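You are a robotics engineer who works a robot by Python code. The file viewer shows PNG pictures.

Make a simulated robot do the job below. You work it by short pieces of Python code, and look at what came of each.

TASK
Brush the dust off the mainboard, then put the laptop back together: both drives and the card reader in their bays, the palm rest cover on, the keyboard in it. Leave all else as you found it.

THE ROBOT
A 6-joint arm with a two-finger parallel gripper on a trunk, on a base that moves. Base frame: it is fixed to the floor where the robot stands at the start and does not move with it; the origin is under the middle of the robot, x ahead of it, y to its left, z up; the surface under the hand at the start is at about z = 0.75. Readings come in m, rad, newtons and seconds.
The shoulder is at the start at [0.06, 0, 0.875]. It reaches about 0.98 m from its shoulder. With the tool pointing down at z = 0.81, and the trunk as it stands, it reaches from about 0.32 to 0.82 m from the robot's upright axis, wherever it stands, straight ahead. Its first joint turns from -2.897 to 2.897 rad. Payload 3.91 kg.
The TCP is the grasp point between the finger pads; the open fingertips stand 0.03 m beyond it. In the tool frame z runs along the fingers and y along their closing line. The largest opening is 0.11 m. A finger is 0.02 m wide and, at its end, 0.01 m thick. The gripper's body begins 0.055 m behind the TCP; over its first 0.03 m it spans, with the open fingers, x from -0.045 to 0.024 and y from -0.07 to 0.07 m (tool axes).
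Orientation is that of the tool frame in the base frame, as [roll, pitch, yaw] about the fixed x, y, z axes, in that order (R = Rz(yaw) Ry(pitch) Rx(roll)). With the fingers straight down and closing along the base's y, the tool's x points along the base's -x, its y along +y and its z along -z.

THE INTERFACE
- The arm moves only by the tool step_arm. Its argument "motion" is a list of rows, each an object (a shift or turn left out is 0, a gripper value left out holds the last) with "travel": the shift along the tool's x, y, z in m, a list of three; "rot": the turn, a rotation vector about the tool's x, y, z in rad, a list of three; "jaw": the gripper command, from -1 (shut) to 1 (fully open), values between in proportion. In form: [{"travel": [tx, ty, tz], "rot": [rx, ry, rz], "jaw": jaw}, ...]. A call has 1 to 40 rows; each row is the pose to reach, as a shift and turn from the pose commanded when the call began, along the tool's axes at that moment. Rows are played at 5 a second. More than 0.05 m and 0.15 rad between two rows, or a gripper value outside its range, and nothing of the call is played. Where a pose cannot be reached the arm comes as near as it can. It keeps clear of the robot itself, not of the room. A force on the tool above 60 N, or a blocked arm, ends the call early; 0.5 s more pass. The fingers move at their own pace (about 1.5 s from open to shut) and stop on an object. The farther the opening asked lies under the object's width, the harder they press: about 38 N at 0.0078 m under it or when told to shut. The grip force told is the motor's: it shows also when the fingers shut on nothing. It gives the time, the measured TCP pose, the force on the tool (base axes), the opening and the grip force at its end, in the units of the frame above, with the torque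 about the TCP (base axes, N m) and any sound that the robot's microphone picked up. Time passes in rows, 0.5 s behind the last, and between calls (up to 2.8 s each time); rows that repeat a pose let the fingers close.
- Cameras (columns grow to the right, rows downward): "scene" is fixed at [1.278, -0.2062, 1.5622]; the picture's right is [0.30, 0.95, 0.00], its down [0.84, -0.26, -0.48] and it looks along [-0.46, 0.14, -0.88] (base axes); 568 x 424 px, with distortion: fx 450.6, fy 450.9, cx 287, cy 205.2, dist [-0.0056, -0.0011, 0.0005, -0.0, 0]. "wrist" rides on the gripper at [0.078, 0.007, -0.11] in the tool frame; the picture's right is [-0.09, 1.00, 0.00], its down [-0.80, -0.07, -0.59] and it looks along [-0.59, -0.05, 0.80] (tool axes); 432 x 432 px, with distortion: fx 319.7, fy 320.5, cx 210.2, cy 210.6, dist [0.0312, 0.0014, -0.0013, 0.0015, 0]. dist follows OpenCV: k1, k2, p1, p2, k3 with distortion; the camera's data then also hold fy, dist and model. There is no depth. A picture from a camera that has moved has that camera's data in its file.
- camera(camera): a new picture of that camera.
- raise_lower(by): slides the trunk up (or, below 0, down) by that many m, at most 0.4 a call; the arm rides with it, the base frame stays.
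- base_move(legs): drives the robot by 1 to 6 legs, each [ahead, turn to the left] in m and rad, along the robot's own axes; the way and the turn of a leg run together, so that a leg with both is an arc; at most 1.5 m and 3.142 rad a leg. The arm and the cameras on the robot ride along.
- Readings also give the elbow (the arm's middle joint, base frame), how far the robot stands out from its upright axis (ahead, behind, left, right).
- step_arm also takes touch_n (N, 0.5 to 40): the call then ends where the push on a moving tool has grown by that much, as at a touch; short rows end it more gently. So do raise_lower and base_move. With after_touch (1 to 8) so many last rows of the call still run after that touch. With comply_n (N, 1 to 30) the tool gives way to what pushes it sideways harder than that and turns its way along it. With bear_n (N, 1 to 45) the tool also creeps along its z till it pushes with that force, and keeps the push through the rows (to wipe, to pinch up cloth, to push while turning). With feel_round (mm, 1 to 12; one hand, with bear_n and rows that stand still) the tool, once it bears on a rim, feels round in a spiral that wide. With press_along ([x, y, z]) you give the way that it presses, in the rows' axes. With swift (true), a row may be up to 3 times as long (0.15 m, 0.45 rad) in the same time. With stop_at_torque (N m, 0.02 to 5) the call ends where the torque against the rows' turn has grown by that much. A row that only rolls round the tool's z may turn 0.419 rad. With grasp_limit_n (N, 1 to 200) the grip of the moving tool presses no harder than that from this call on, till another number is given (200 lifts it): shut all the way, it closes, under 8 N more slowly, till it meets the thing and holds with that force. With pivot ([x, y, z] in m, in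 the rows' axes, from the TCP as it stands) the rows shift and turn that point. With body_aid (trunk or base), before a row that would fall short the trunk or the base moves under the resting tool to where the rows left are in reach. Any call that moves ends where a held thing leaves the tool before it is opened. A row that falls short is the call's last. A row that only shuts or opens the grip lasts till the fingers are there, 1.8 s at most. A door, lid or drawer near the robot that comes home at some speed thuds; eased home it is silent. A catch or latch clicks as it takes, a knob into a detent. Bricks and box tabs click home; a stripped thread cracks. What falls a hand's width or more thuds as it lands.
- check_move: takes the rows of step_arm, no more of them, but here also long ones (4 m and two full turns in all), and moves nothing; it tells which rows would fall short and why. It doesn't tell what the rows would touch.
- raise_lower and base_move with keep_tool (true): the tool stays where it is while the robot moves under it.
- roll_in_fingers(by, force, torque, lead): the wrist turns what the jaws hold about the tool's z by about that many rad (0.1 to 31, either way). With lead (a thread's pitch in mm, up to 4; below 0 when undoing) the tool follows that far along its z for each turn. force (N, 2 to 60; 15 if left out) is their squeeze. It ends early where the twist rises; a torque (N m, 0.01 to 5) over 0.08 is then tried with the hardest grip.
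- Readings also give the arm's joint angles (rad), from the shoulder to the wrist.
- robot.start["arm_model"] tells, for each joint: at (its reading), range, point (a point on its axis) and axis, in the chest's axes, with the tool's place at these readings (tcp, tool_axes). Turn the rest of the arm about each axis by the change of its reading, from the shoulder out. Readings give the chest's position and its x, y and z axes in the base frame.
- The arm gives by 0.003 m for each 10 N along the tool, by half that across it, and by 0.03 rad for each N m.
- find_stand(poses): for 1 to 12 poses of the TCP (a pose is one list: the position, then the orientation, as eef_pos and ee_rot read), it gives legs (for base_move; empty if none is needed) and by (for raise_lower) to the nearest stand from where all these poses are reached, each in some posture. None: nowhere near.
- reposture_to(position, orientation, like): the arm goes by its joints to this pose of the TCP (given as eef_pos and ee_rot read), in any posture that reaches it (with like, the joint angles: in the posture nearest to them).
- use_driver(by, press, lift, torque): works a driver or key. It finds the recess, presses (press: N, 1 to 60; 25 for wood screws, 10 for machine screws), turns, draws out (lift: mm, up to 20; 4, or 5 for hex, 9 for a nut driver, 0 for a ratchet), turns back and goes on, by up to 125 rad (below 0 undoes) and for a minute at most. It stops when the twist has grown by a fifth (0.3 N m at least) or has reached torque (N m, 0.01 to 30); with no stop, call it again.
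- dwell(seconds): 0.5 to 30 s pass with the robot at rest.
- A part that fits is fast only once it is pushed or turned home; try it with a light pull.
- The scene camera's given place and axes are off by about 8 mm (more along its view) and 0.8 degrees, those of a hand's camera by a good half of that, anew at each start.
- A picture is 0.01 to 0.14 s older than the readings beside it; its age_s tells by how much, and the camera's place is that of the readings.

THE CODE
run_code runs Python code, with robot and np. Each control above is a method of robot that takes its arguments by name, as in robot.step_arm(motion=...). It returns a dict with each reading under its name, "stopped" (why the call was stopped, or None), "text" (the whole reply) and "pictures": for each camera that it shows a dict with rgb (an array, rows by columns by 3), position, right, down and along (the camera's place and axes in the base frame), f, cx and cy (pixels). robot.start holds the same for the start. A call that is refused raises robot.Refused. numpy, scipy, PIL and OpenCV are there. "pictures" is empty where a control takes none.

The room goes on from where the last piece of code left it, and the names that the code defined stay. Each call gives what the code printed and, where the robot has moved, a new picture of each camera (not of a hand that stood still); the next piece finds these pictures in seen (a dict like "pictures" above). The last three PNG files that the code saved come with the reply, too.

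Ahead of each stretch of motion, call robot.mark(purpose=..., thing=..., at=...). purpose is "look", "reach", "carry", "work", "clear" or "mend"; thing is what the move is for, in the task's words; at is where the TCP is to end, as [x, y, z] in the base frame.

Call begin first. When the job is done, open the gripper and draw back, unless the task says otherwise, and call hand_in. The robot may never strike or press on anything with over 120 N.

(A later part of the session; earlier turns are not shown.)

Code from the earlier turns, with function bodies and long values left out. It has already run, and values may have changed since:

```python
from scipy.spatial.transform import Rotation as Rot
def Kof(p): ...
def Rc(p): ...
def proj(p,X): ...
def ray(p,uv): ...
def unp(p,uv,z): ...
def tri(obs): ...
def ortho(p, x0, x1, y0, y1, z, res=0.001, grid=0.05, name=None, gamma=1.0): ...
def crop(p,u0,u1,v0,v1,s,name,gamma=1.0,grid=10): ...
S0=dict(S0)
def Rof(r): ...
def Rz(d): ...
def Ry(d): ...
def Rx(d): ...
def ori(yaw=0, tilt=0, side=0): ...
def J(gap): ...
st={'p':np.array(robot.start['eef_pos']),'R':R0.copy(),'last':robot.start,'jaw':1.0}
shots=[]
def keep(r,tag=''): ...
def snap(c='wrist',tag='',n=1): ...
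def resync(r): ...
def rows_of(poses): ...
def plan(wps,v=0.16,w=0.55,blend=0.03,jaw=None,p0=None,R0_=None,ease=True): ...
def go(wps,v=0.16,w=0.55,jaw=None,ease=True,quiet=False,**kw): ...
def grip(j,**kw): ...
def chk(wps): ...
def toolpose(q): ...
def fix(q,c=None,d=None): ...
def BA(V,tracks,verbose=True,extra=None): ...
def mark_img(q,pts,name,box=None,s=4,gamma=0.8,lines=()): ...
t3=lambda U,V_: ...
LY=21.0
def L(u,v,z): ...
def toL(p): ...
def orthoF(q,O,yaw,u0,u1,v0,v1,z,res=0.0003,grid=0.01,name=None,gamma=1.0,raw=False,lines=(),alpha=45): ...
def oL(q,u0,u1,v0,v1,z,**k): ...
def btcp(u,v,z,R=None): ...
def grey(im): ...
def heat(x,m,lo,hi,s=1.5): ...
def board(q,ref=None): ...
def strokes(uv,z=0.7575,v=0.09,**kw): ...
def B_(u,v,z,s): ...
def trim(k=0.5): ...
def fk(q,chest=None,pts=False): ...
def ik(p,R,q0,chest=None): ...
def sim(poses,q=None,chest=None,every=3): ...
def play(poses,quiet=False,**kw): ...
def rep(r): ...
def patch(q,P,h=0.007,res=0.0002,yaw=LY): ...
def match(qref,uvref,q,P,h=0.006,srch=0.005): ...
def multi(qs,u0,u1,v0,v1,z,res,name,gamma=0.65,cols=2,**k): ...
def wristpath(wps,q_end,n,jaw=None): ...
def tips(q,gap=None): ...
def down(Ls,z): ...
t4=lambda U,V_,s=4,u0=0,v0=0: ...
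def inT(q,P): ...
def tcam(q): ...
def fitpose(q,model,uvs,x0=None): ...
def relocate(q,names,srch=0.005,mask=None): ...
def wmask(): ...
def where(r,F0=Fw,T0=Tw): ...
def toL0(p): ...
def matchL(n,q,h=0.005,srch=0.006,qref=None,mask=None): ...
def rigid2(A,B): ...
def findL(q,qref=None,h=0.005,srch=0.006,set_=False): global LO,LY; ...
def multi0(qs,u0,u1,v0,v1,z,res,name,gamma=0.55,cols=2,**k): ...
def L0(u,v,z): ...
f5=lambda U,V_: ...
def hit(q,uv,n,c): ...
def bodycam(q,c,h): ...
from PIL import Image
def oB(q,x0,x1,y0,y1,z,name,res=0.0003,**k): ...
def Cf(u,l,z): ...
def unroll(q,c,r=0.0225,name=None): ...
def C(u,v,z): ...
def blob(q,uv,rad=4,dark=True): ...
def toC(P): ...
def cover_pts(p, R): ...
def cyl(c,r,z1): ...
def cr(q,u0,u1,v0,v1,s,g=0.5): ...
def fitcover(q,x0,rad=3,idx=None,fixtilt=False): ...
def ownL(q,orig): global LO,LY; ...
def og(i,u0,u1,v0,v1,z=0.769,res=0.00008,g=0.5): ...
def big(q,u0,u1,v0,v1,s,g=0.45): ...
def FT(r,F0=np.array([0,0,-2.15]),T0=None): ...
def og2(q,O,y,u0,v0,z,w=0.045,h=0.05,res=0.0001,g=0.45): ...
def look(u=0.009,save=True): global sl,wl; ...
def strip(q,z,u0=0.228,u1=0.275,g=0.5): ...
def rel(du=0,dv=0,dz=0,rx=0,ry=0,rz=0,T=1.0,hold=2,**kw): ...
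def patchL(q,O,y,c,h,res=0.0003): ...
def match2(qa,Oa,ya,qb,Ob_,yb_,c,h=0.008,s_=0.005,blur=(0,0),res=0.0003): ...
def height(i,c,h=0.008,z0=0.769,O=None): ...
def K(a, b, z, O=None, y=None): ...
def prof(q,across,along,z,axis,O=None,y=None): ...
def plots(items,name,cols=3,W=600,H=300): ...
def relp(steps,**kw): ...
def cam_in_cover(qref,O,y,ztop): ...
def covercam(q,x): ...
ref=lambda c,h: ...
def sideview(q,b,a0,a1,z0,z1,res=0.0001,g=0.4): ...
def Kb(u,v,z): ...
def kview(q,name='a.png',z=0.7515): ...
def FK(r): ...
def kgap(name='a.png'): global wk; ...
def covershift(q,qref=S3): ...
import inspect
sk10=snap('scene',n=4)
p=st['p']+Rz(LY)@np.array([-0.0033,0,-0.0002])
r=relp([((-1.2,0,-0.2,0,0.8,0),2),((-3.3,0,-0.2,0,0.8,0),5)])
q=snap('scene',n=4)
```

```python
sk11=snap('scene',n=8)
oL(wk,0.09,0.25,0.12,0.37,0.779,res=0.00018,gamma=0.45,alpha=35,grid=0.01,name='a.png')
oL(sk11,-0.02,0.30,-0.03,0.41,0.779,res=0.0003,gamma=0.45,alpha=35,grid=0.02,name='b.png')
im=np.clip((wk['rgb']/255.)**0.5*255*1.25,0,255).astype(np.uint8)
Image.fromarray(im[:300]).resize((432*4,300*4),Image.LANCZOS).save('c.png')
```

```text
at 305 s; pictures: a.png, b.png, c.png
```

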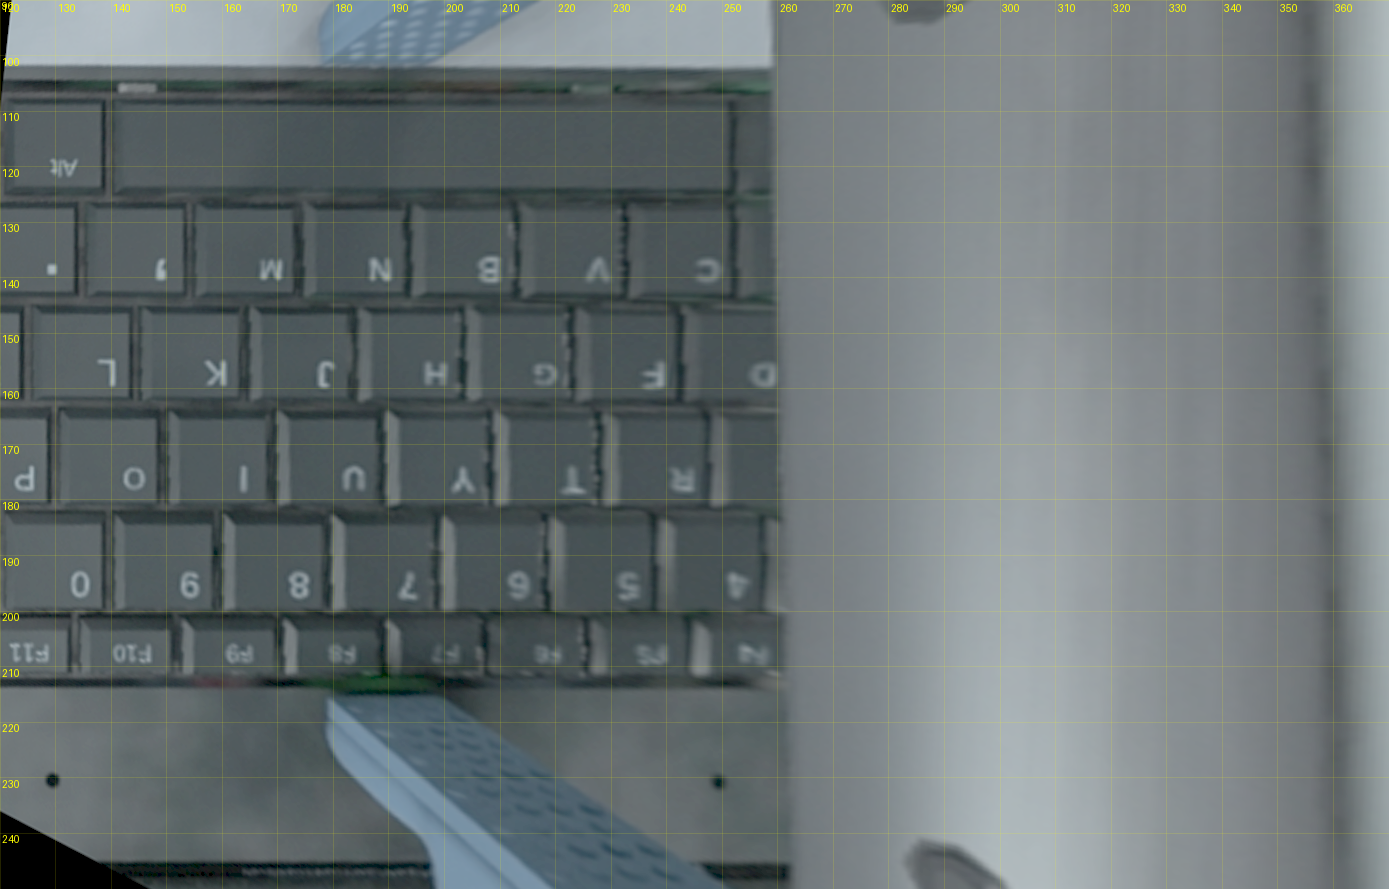

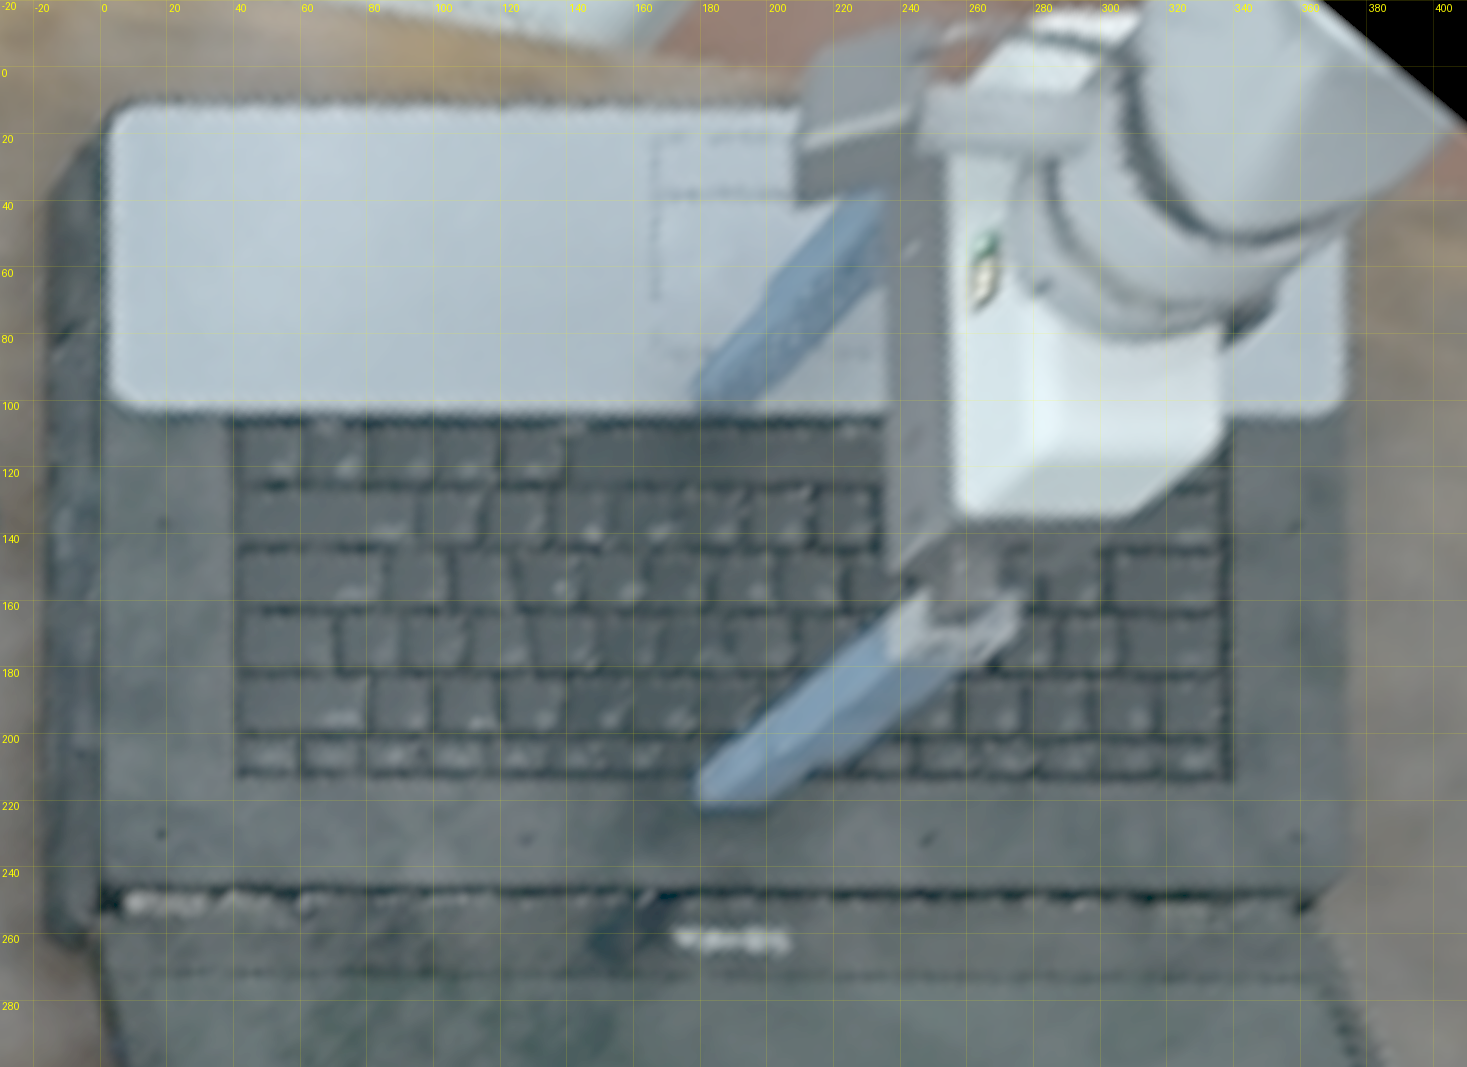

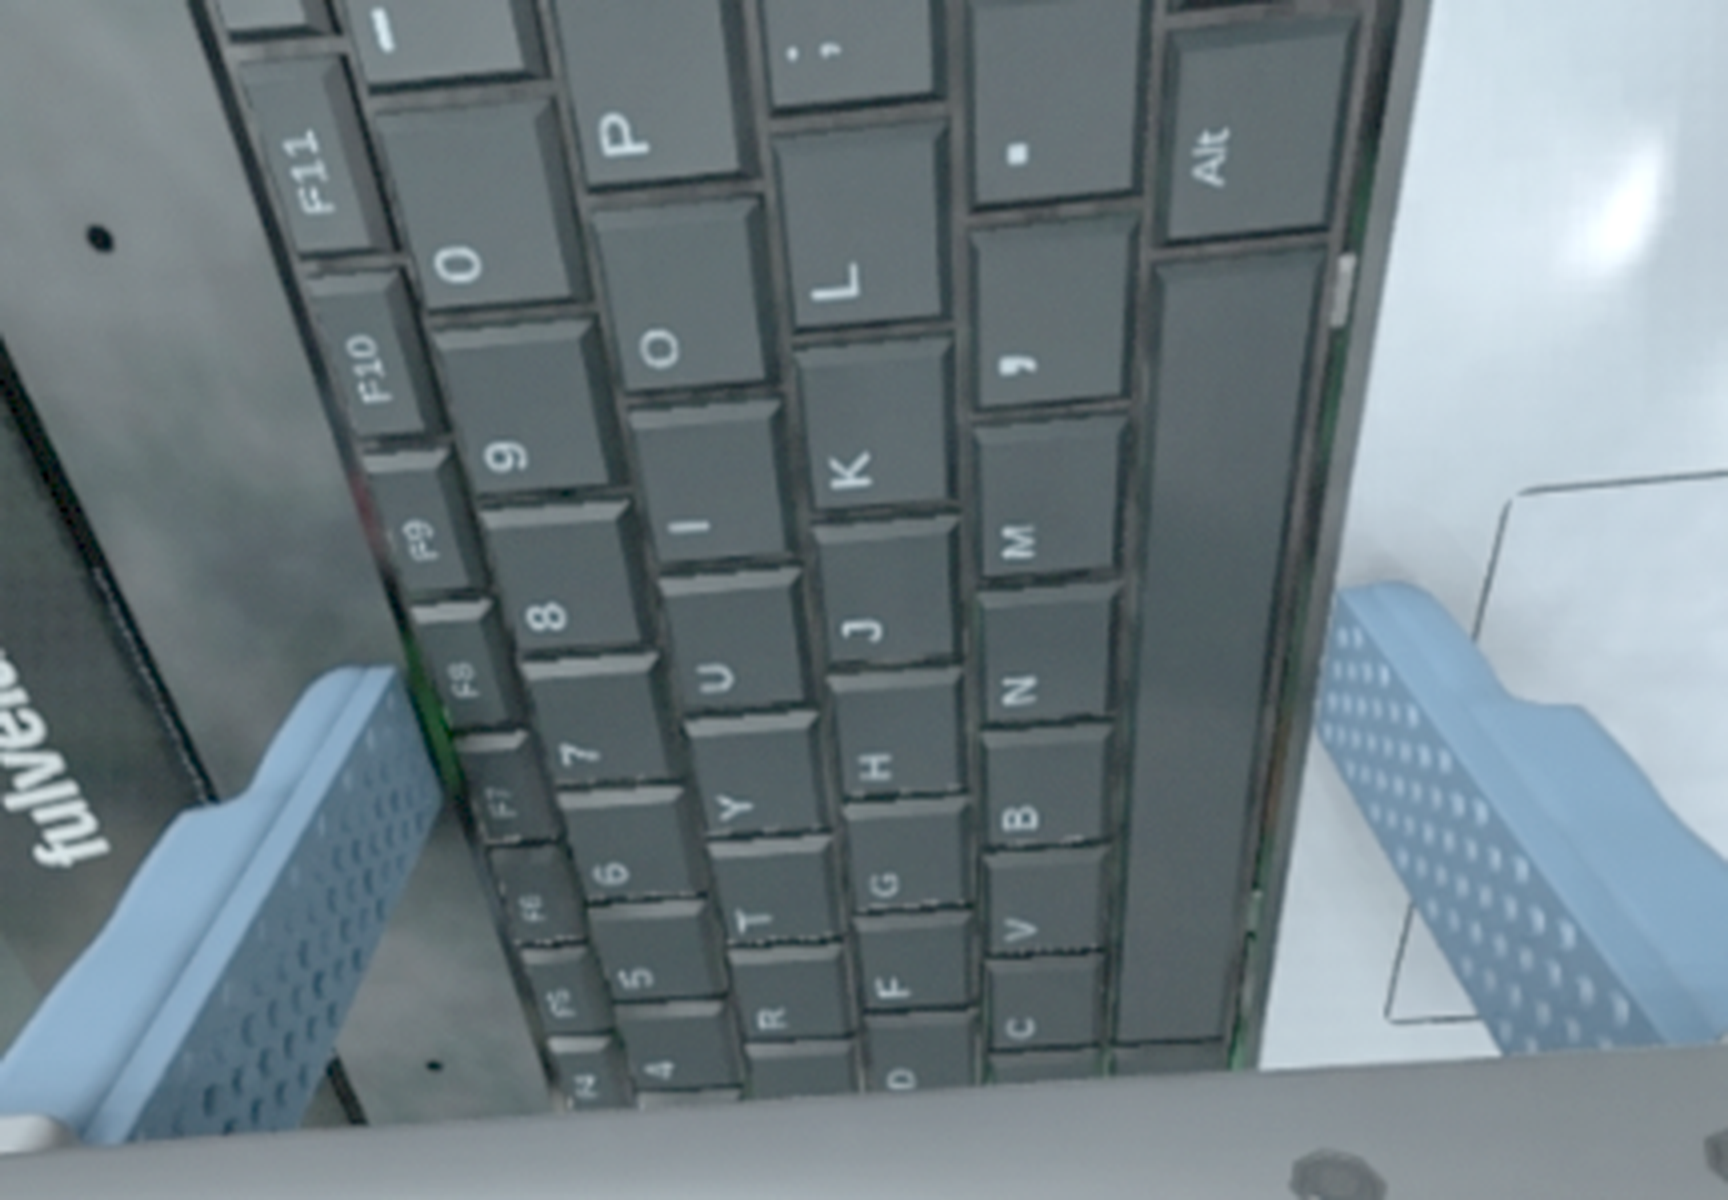

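```python
p0,R0_=st['p'].copy(),st['R'].copy()
Rn=Rot.from_rotvec(Rz(LY)@np.radians([0,0.3,0])).as_matrix()@R0_
pl=toL(p0);print(np.round(pl*1000,1))
up=p0+Rz(LY)@np.array([0.001,0.001,0.007]); 
tgt=L(0.159,0.188,0.810)
robot.mark(purpose='work',thing='keyboard',at=[float(x) for x in tgt])
j=J(0.076)
P=[(p0+np.array([0,0,0.004]),R0_,None),(up,Rn,None),(up,Rn,J(0.095)),(L(0.159,0.188,0.8175),Rn,j),(L(0.159,0.188,0.816),Rn,j),(L(0.159,0.188,0.8145),Rn,j)]
r=play(P,quiet=True);rep(r);FK(r)
w_pre=snap('wrist',n=2)
P=[(L(0.159,0.188,0.8145-0.001*k),Rn,None) for k in range(1,13)]
r=play(P,quiet=True,touch_n=16);rep(r);FK(r)
kgap()
Image.fromarray(wk['rgb'].astype(np.uint8)).resize((864,864),Image.LANCZOS).save('b.png')
```

```text
[157.5 186.6 811.8]
t 307.5 pos [0.5835, 0.1519, 0.815] rot [-3.127, -0.002, -1.178] F [0.3, 0.3, 0.7] T [0.02, -0.01, 0.0] gap 0.0759 grip 0.1 stop 
tcp L [159.4 188.1 815. ] dF L [0.39 0.16 1.9 ] dT L [ 0.015 -0.017  0.   ]
t 310.3 pos [0.5821, 0.1518, 0.81] rot [-3.132, 0.007, -1.179] F [0.3, -0.2, 1.0] T [-0.01, -0.03, -0.03] gap 0.0759 grip 0.1 stop stopped in row 11: the force on the tool changed by as much 
tcp L [158.1 188.6 810. ] dF L [ 0.2 -0.3  2.2] dT L [-0.021 -0.024 -0.03 ]
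cam [153.4 107.5 917.9]
at 310 s; pictures: scene, wrist, a.png, b.png
```

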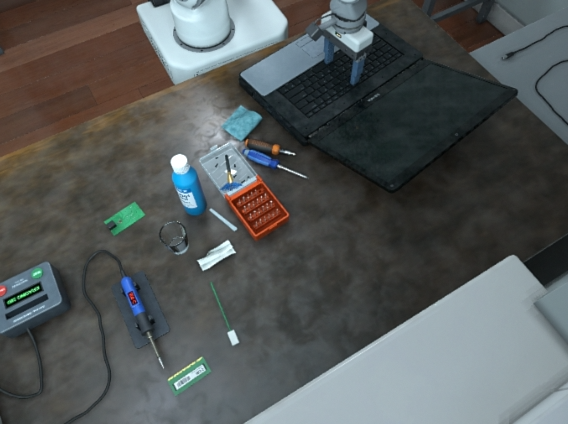

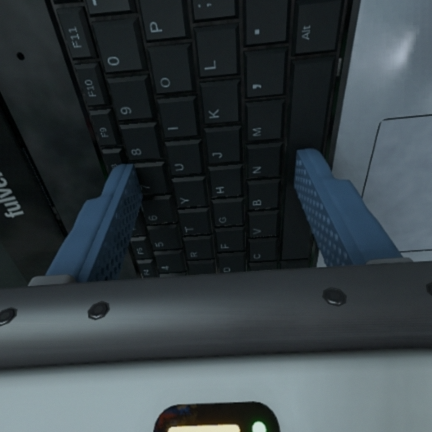

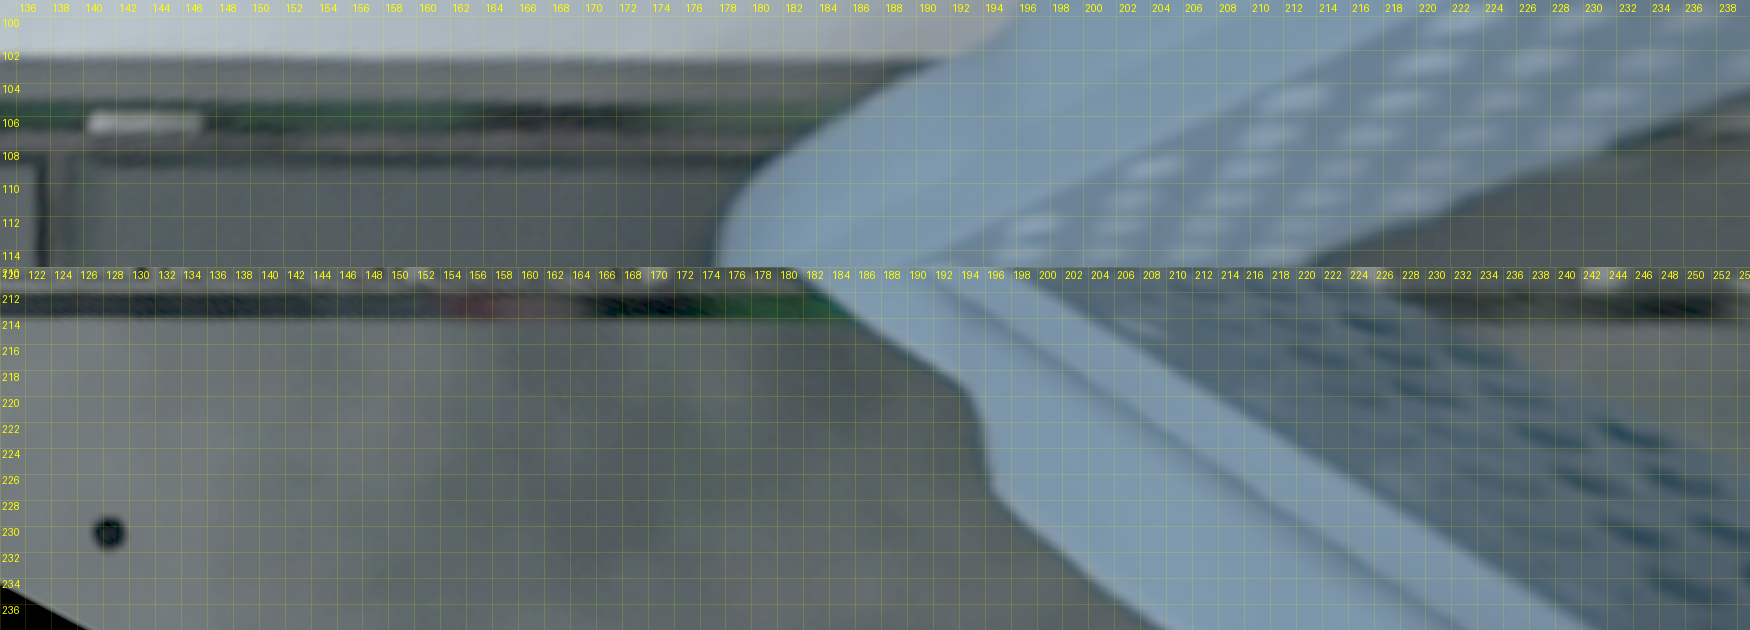

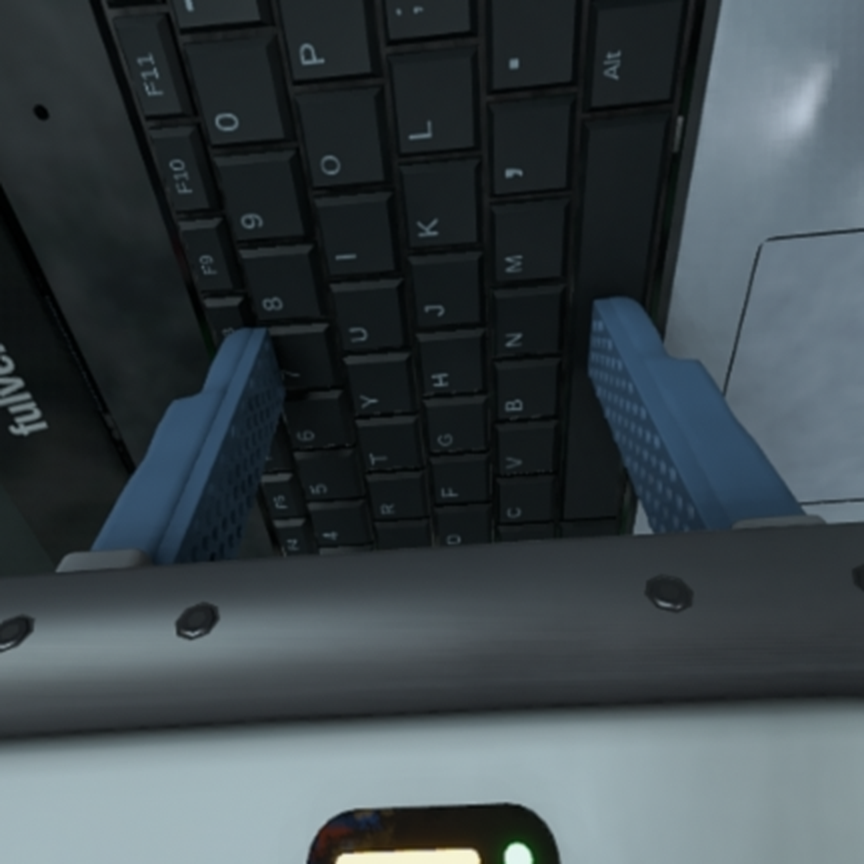

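```python
print(r['text'])
print(len(shots))
for i,s in enumerate(shots):
    if s['rgb'].shape[0]==432:
        print(i,s.get('tag',''),np.round(toL(s['position'])*1000).astype(int).tolist(),end=' | ')
print()
hits=[k for k,v in list(globals().items()) if isinstance(v,dict) and 'text' in v and isinstance(v['text'],str) and ('snap' in v['text'] or 'sound' in v['text'])]
print(hits)
for k in hits: print(k,globals()[k]['text'])
```

```text
t: 310.3
eef_pos: [0.5821, 0.1518, 0.81]
ee_rot: [-3.132, 0.007, -1.179]
wrist_force: [0.3, -0.2, 1.0]
ft_torque: [-0.01, -0.03, -0.03]
finger_gap: 0.0759
grip_force: 0.1
joint angles: [-0.513, 0.22, 0.0, 2.159, 0.002, 0.752, -1.262]
elbow: [0.3661, -0.0346, 1.2559]
joints allow a turn about the tool's z of: [4.189, -1.745]
trunk travel left (down, up): [-0.3, 0.31]
robot x, y, heading: [0.2123, -0.123, 0.192]
stands out: [0.476, 0.26, 0.263, 0.263]
chest position: [0.2109, -0.1242, 0.8744]
chest axes: [[0.9821, 0.1884, -0.0001], [-0.1884, 0.9821, 0.0], [0.0001, 0.0, 1.0]]
stopped in row 11: the force on the tool changed by as much as was asked; the commanded pose now lies on the row's line, as far along as the tool got
164
1 start [-114, -22, 1010] | 2  [-5, -48, 1004] | 3  [91, -82, 979] | 5  [74, -77, 861] | 6  [81, -81, 829] | 7  [23, 84, 1053] | 8  [73, 226, 1052] | 10  [124, 156, 979] | 11  [121, 158, 967] | 13  [133, 184, 987] | 15  [2, 185, 973] | 16  [47, 184, 974] | 18  [78, 362, 1005] | 20  [173, 17, 976] | 22  [172, 193, 991] | 23  [171, 268, 975] | 25  [118, 62, 1015] | 27  [77, -80, 825] | 29  [71, -70, 840] | 31  [-22, -135, 910] | 32  [-23, -132, 894] | 33  [-23, -135, 938] | 35  [107, 32, 916] | 37  [107, 33, 905] | 39  [109, 33, 905] | 40  [116, -110, 925] | 43  [118, -107, 901] | 44  [119, -97, 928] | 46  [116, 30, 916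] | 47  [116, 30, 913] | 48  [113, 31, 912] | 49  [113, 31, 926] | 51  [127, -116, 897] | 52  [126, -91, 896] | 54  [-18, 471, 931] | 55  [45, 473, 917] | 56  [46, 474, 893] | 57  [70, 402, 915] | 59  [68, 401, 907] | 60  [69, 404, 933] | 62  [-8, 158, 913] | 63  [-8, 159, 891] | 65  [38, 13, 915] | 67  [37, 16, 907] | 69  [37, 14, 903] | 70  [37, -2, 956] | 72  [52, 243, 908] | 73  [52, 241, 907] | 74  [52, 238, 907] | 77  [-111, -118, 980] | 78  [136, -165, 993] | 79  [147, -155, 992] | 81  [192, -182, 924] | 83  [192, -182, 924] | 84  [189, -183, 892] | 86  [226, -178, 911] | 88  [104, -114, 924] | 89  [108, -99, 891] | 90  [99, -77, 891] | 92  [236, -230, 924] | 95  [226, -256, 912] | 97  [223, -201, 890] | 98  [164, -346, 1065] | 101  [424, -172, 930] | 102  [424, -173, 892] | 103  [424, -173, 893] | 104  [426, -172, 913] | 106  [49, 110, 938] | 108  [51, 109, 921] | 110  [49, 112, 914] | 112  [50, 111, 916] | 114  [47, 108, 915] | 116  [44, 109, 914] | 118  [45, 107, 914] | 120  [47, 109, 914] | 122  [49, 110, 914] | 124  [49, 110, 914] | 126  [49, 109, 914] | 129  [48, 110, 914] | 131  [51, 108, 914] | 133  [50, 110, 913] | 135  [51, 110, 914] | 137  [51, 110, 914] | 139  [115, -142, 924] | 141  [9, -546, 912] | 142  [5, -549, 898] | 143  [7, -549, 890] | 144  [8, -549, 892] | 145  [7, -549, 915] | 147  [154, 110, 931] | 149  [152, 107, 923] | 151  [151, 108, 922] | 152  [152, 107, 921] | 153  [149, 109, 921] | 155  [151, 107, 921] | 157  [151, 107, 921] | 159  [148, 107, 922] | 162  [150, 111, 924] | 163  [151, 109, 921] | 
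[]
at 310 s; pictures: none, as the robot has not moved
```

```python
def gam(q,g=0.5,k=1.15): return np.clip((q['rgb']/255.)**g*255*k,0,255).astype(np.uint8)
Image.fromarray(gam(S0,0.6,1.1)).resize((568*3,424*3),Image.LANCZOS).save('a.png')
ids=[8,11,22,23,25,70]
W=np.vstack([np.hstack([gam(shots[i]) for i in ids[:3]]),np.hstack([gam(shots[i]) for i in ids[3:]])])
Image.fromarray(W).resize((int(W.shape[1]*1.5),int(W.shape[0]*1.5)),Image.LANCZOS).save('b.png')
ids=[57,60,67,73,106,139]
W=np.vstack([np.hstack([gam(shots[i]) for i in ids[:3]]),np.hstack([gam(shots[i]) for i in ids[3:]])])
Image.fromarray(W).resize((int(W.shape[1]*1.5),int(W.shape[0]*1.5)),Image.LANCZOS).save('c.png')
```

```text
at 310 s; pictures: a.png, b.png, c.png
```

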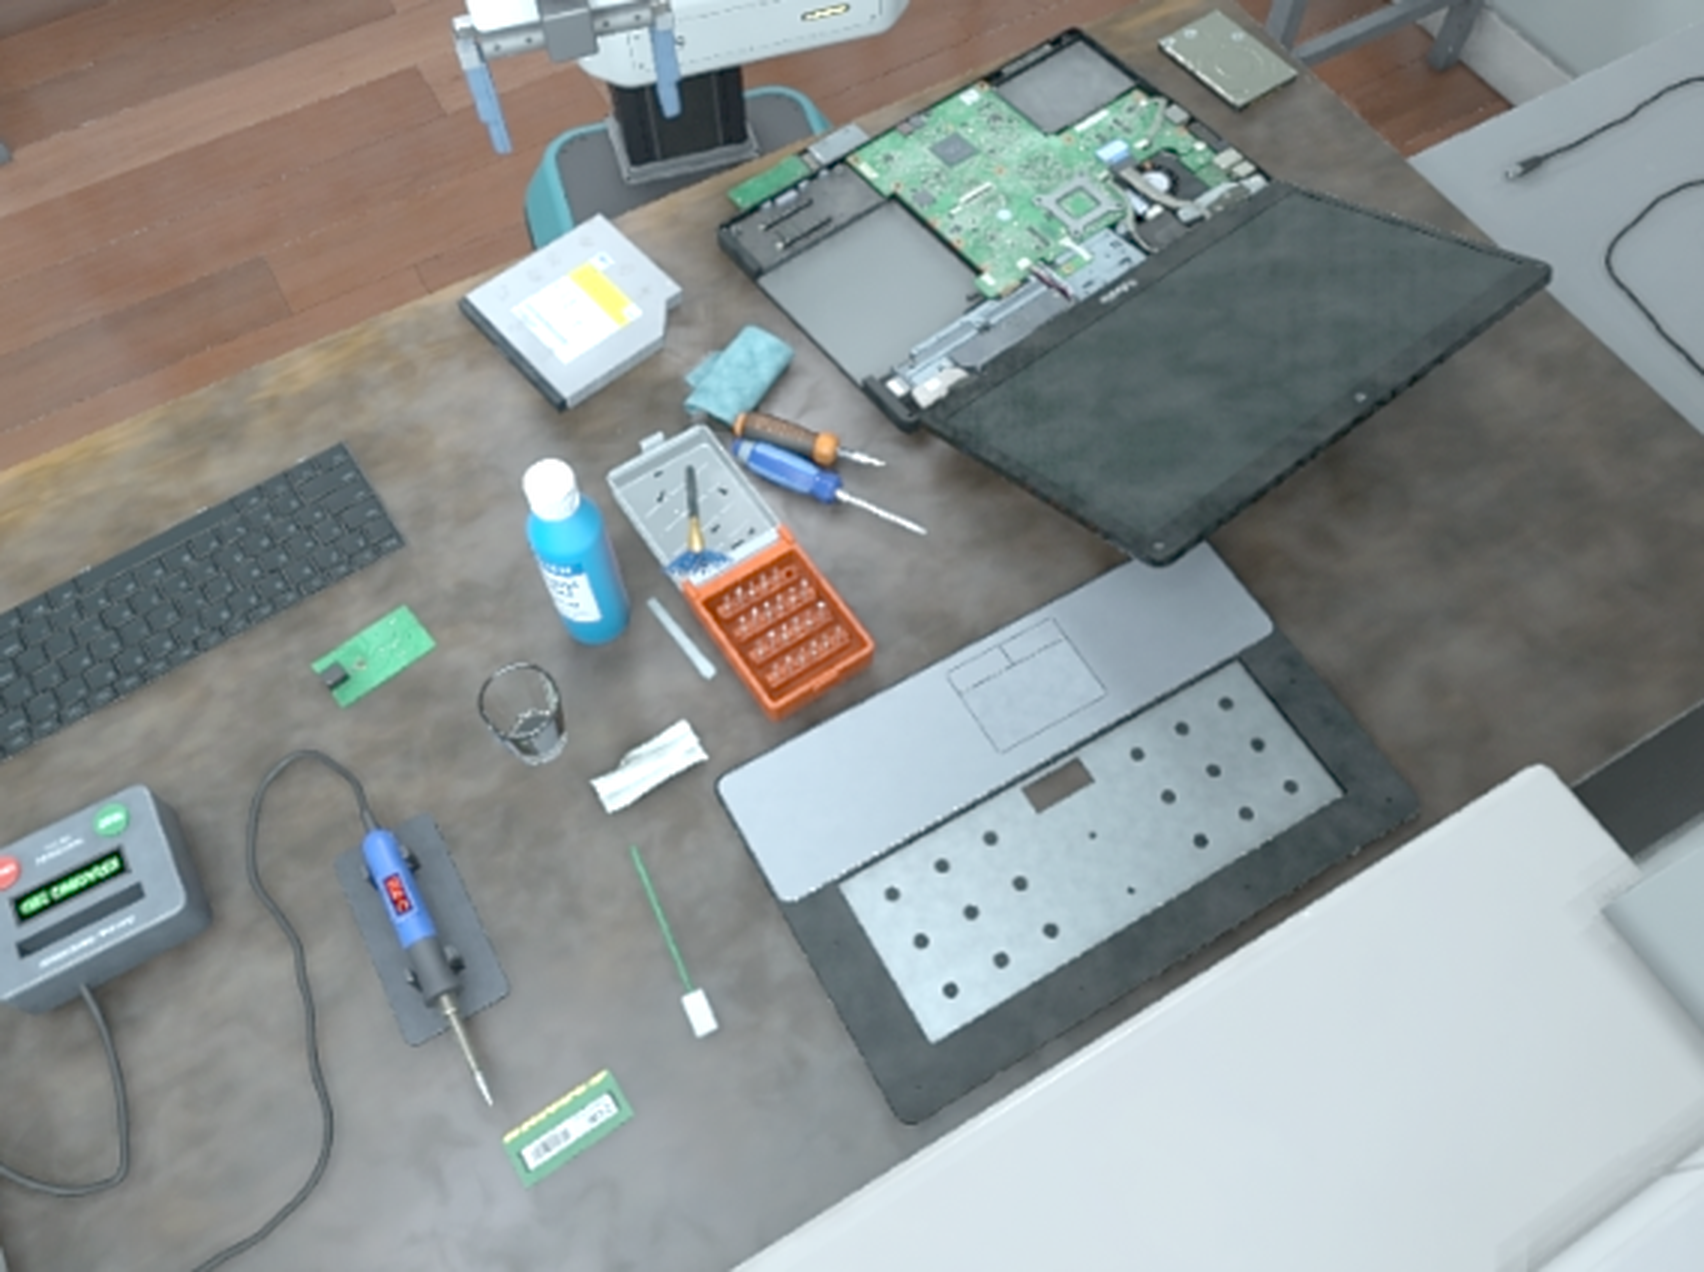

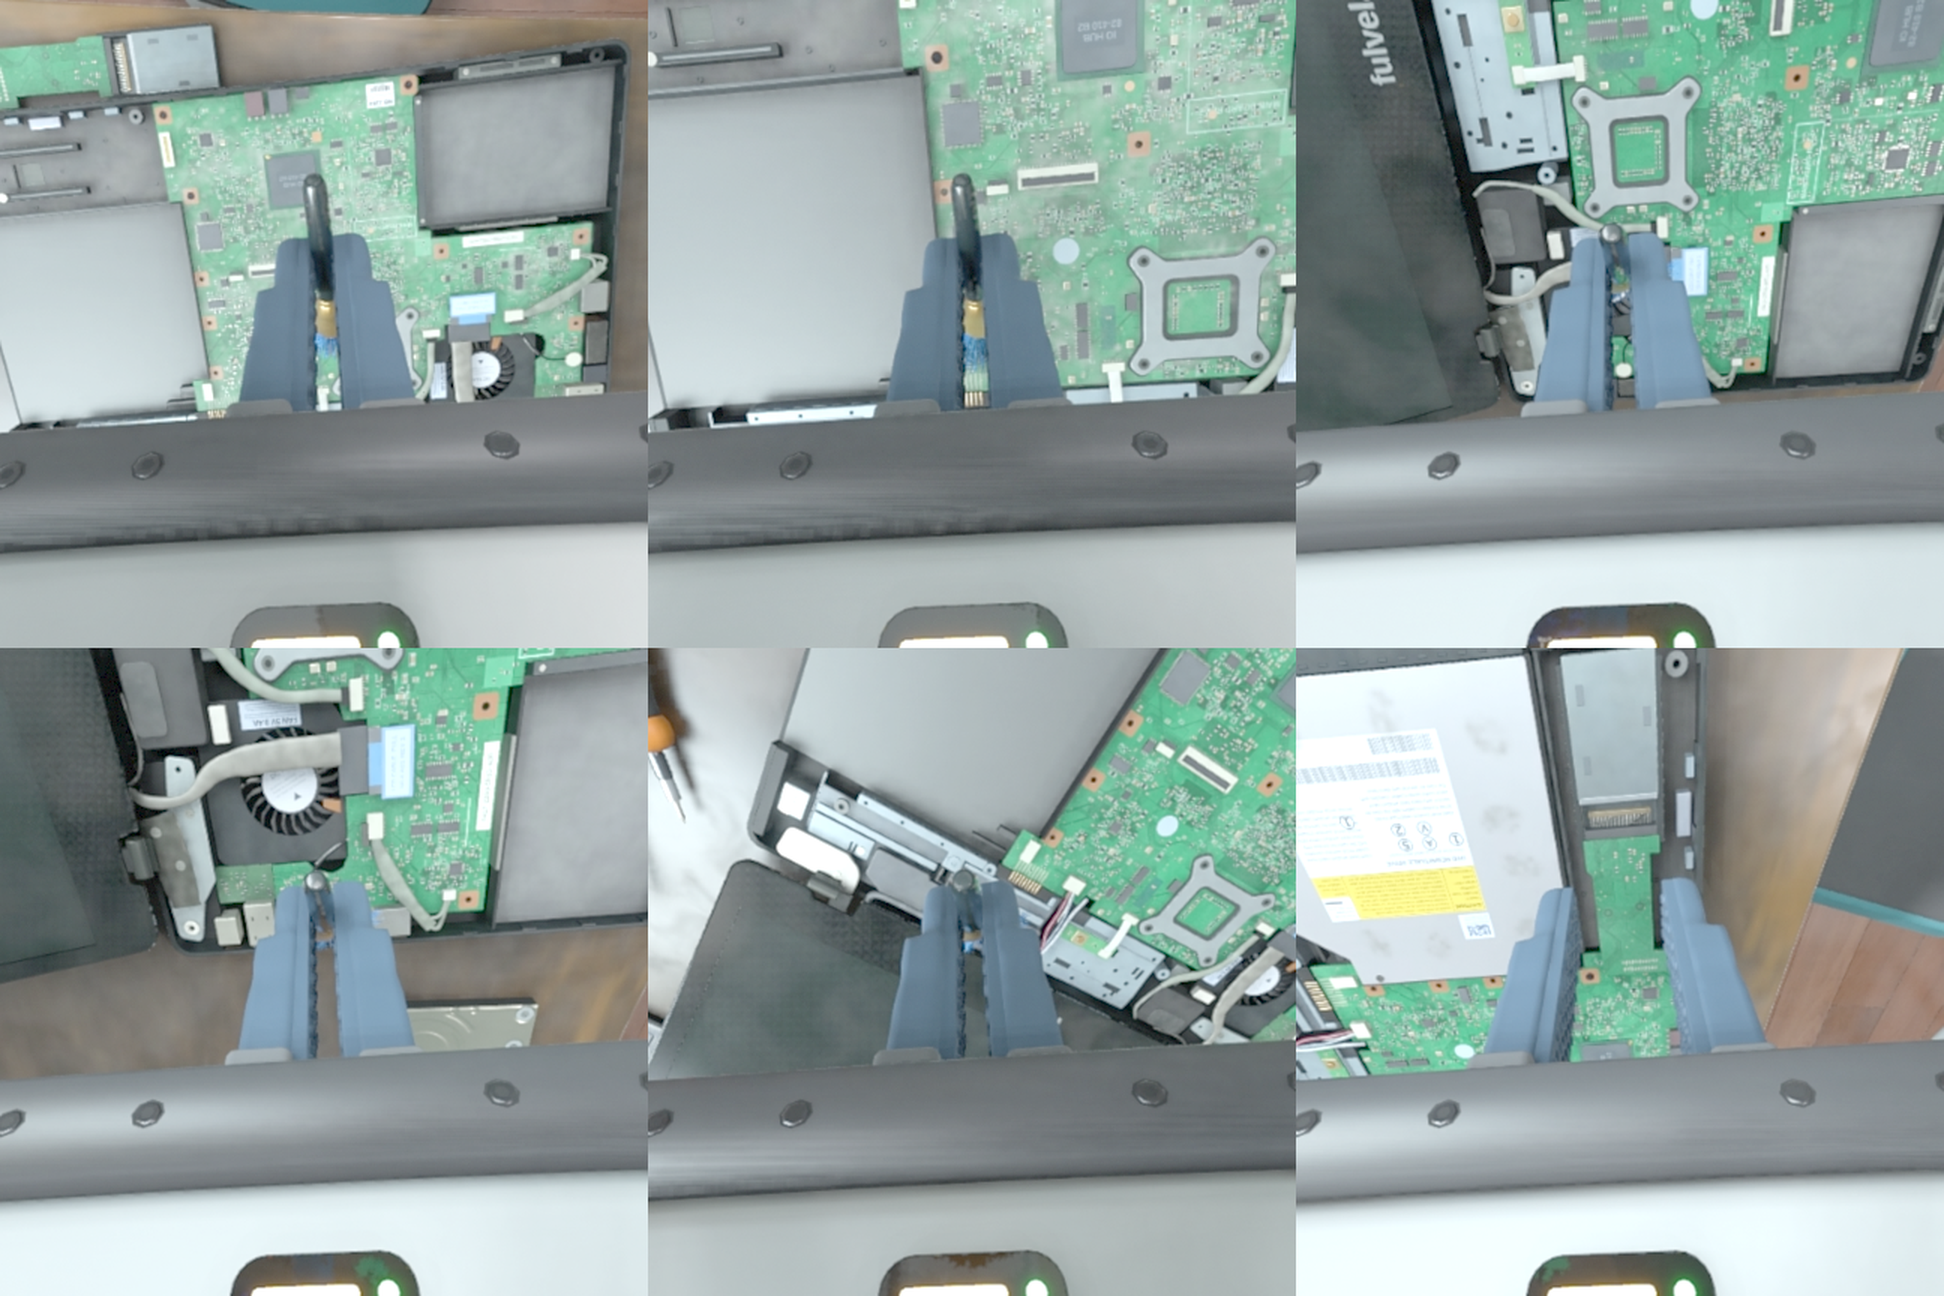

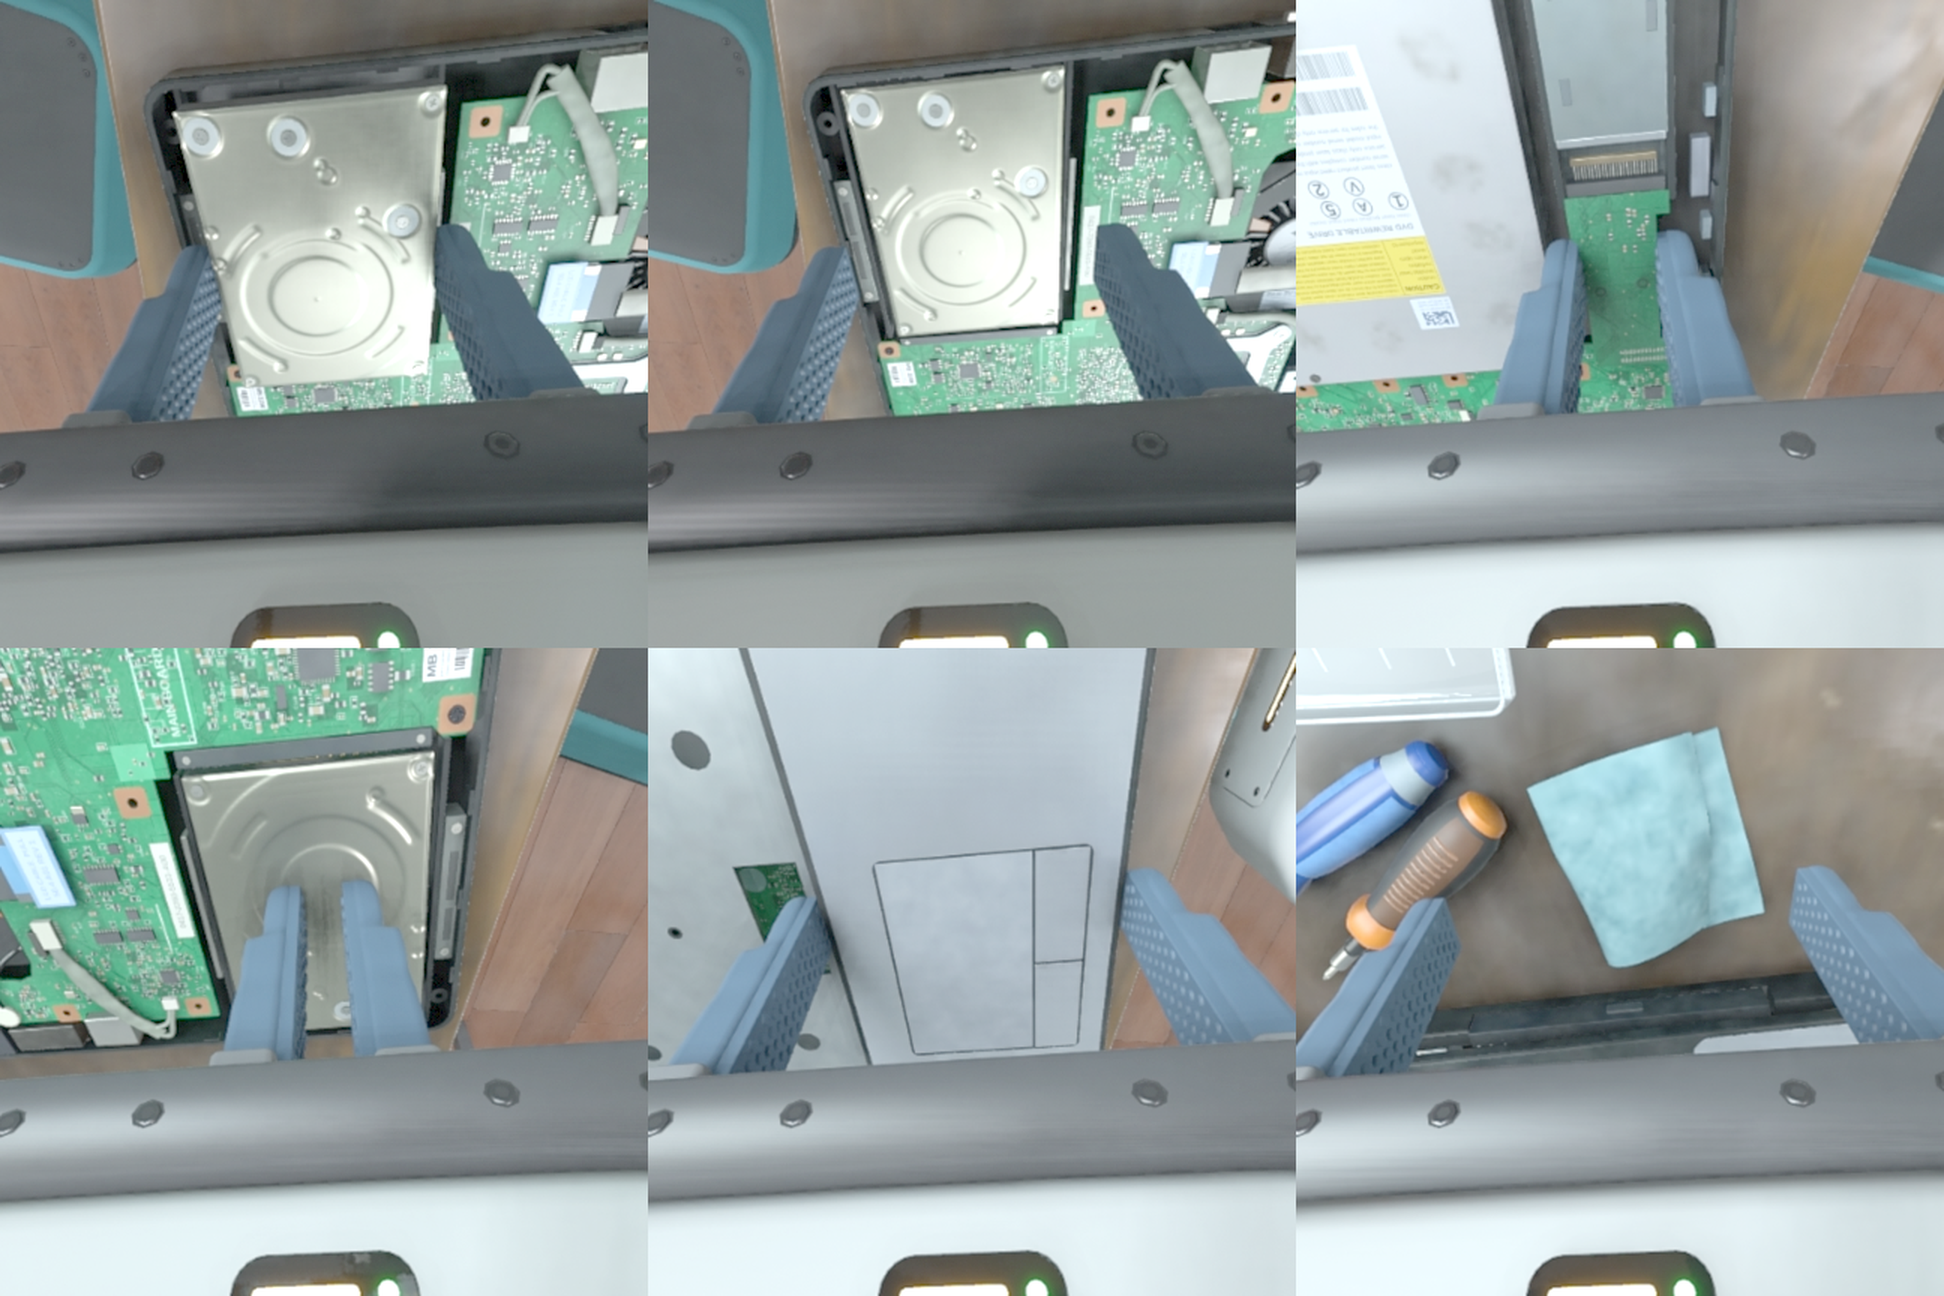

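```python
q=shots[139]
im=gam(q,0.42,1.25)[195:290,60:420]
Image.fromarray(im).resize((im.shape[1]*5,im.shape[0]*5),Image.LANCZOS).save('a.png')
sc=[i for i,s in enumerate(shots) if s['rgb'].shape[0]!=432]
print(sc)
ims=[gam(shots[i],0.5,1.2)[0:200,225:530] for i in (76,100,140,146)]
W=np.vstack([np.hstack(ims[:2]),np.hstack(ims[2:])])
Image.fromarray(W).resize((W.shape[1]*3,W.shape[0]*3),Image.LANCZOS).save('b.png')
ids=[106,110,137,147]
W=np.vstack([np.hstack([gam(shots[i])[:300] for i in ids[:2]]),np.hstack([gam(shots[i])[:300] for i in ids[2:]])])
Image.fromarray(W).resize((int(W.shape[1]*2),int(W.shape[0]*2)),Image.LANCZOS).save('c.png')
```

```text
[0, 4, 9, 12, 14, 17, 19, 21, 24, 26, 28, 30, 34, 36, 38, 41, 42, 45, 50, 53, 58, 61, 64, 66, 68, 71, 75, 76, 80, 82, 85, 87, 91, 93, 94, 96, 99, 100, 105, 107, 109, 111, 113, 115, 117, 119, 121, 123, 125, 127, 128, 130, 132, 134, 136, 138, 140, 146, 148, 150, 154, 156, 158, 160, 161]
at 310 s; pictures: a.png, b.png, c.png
```

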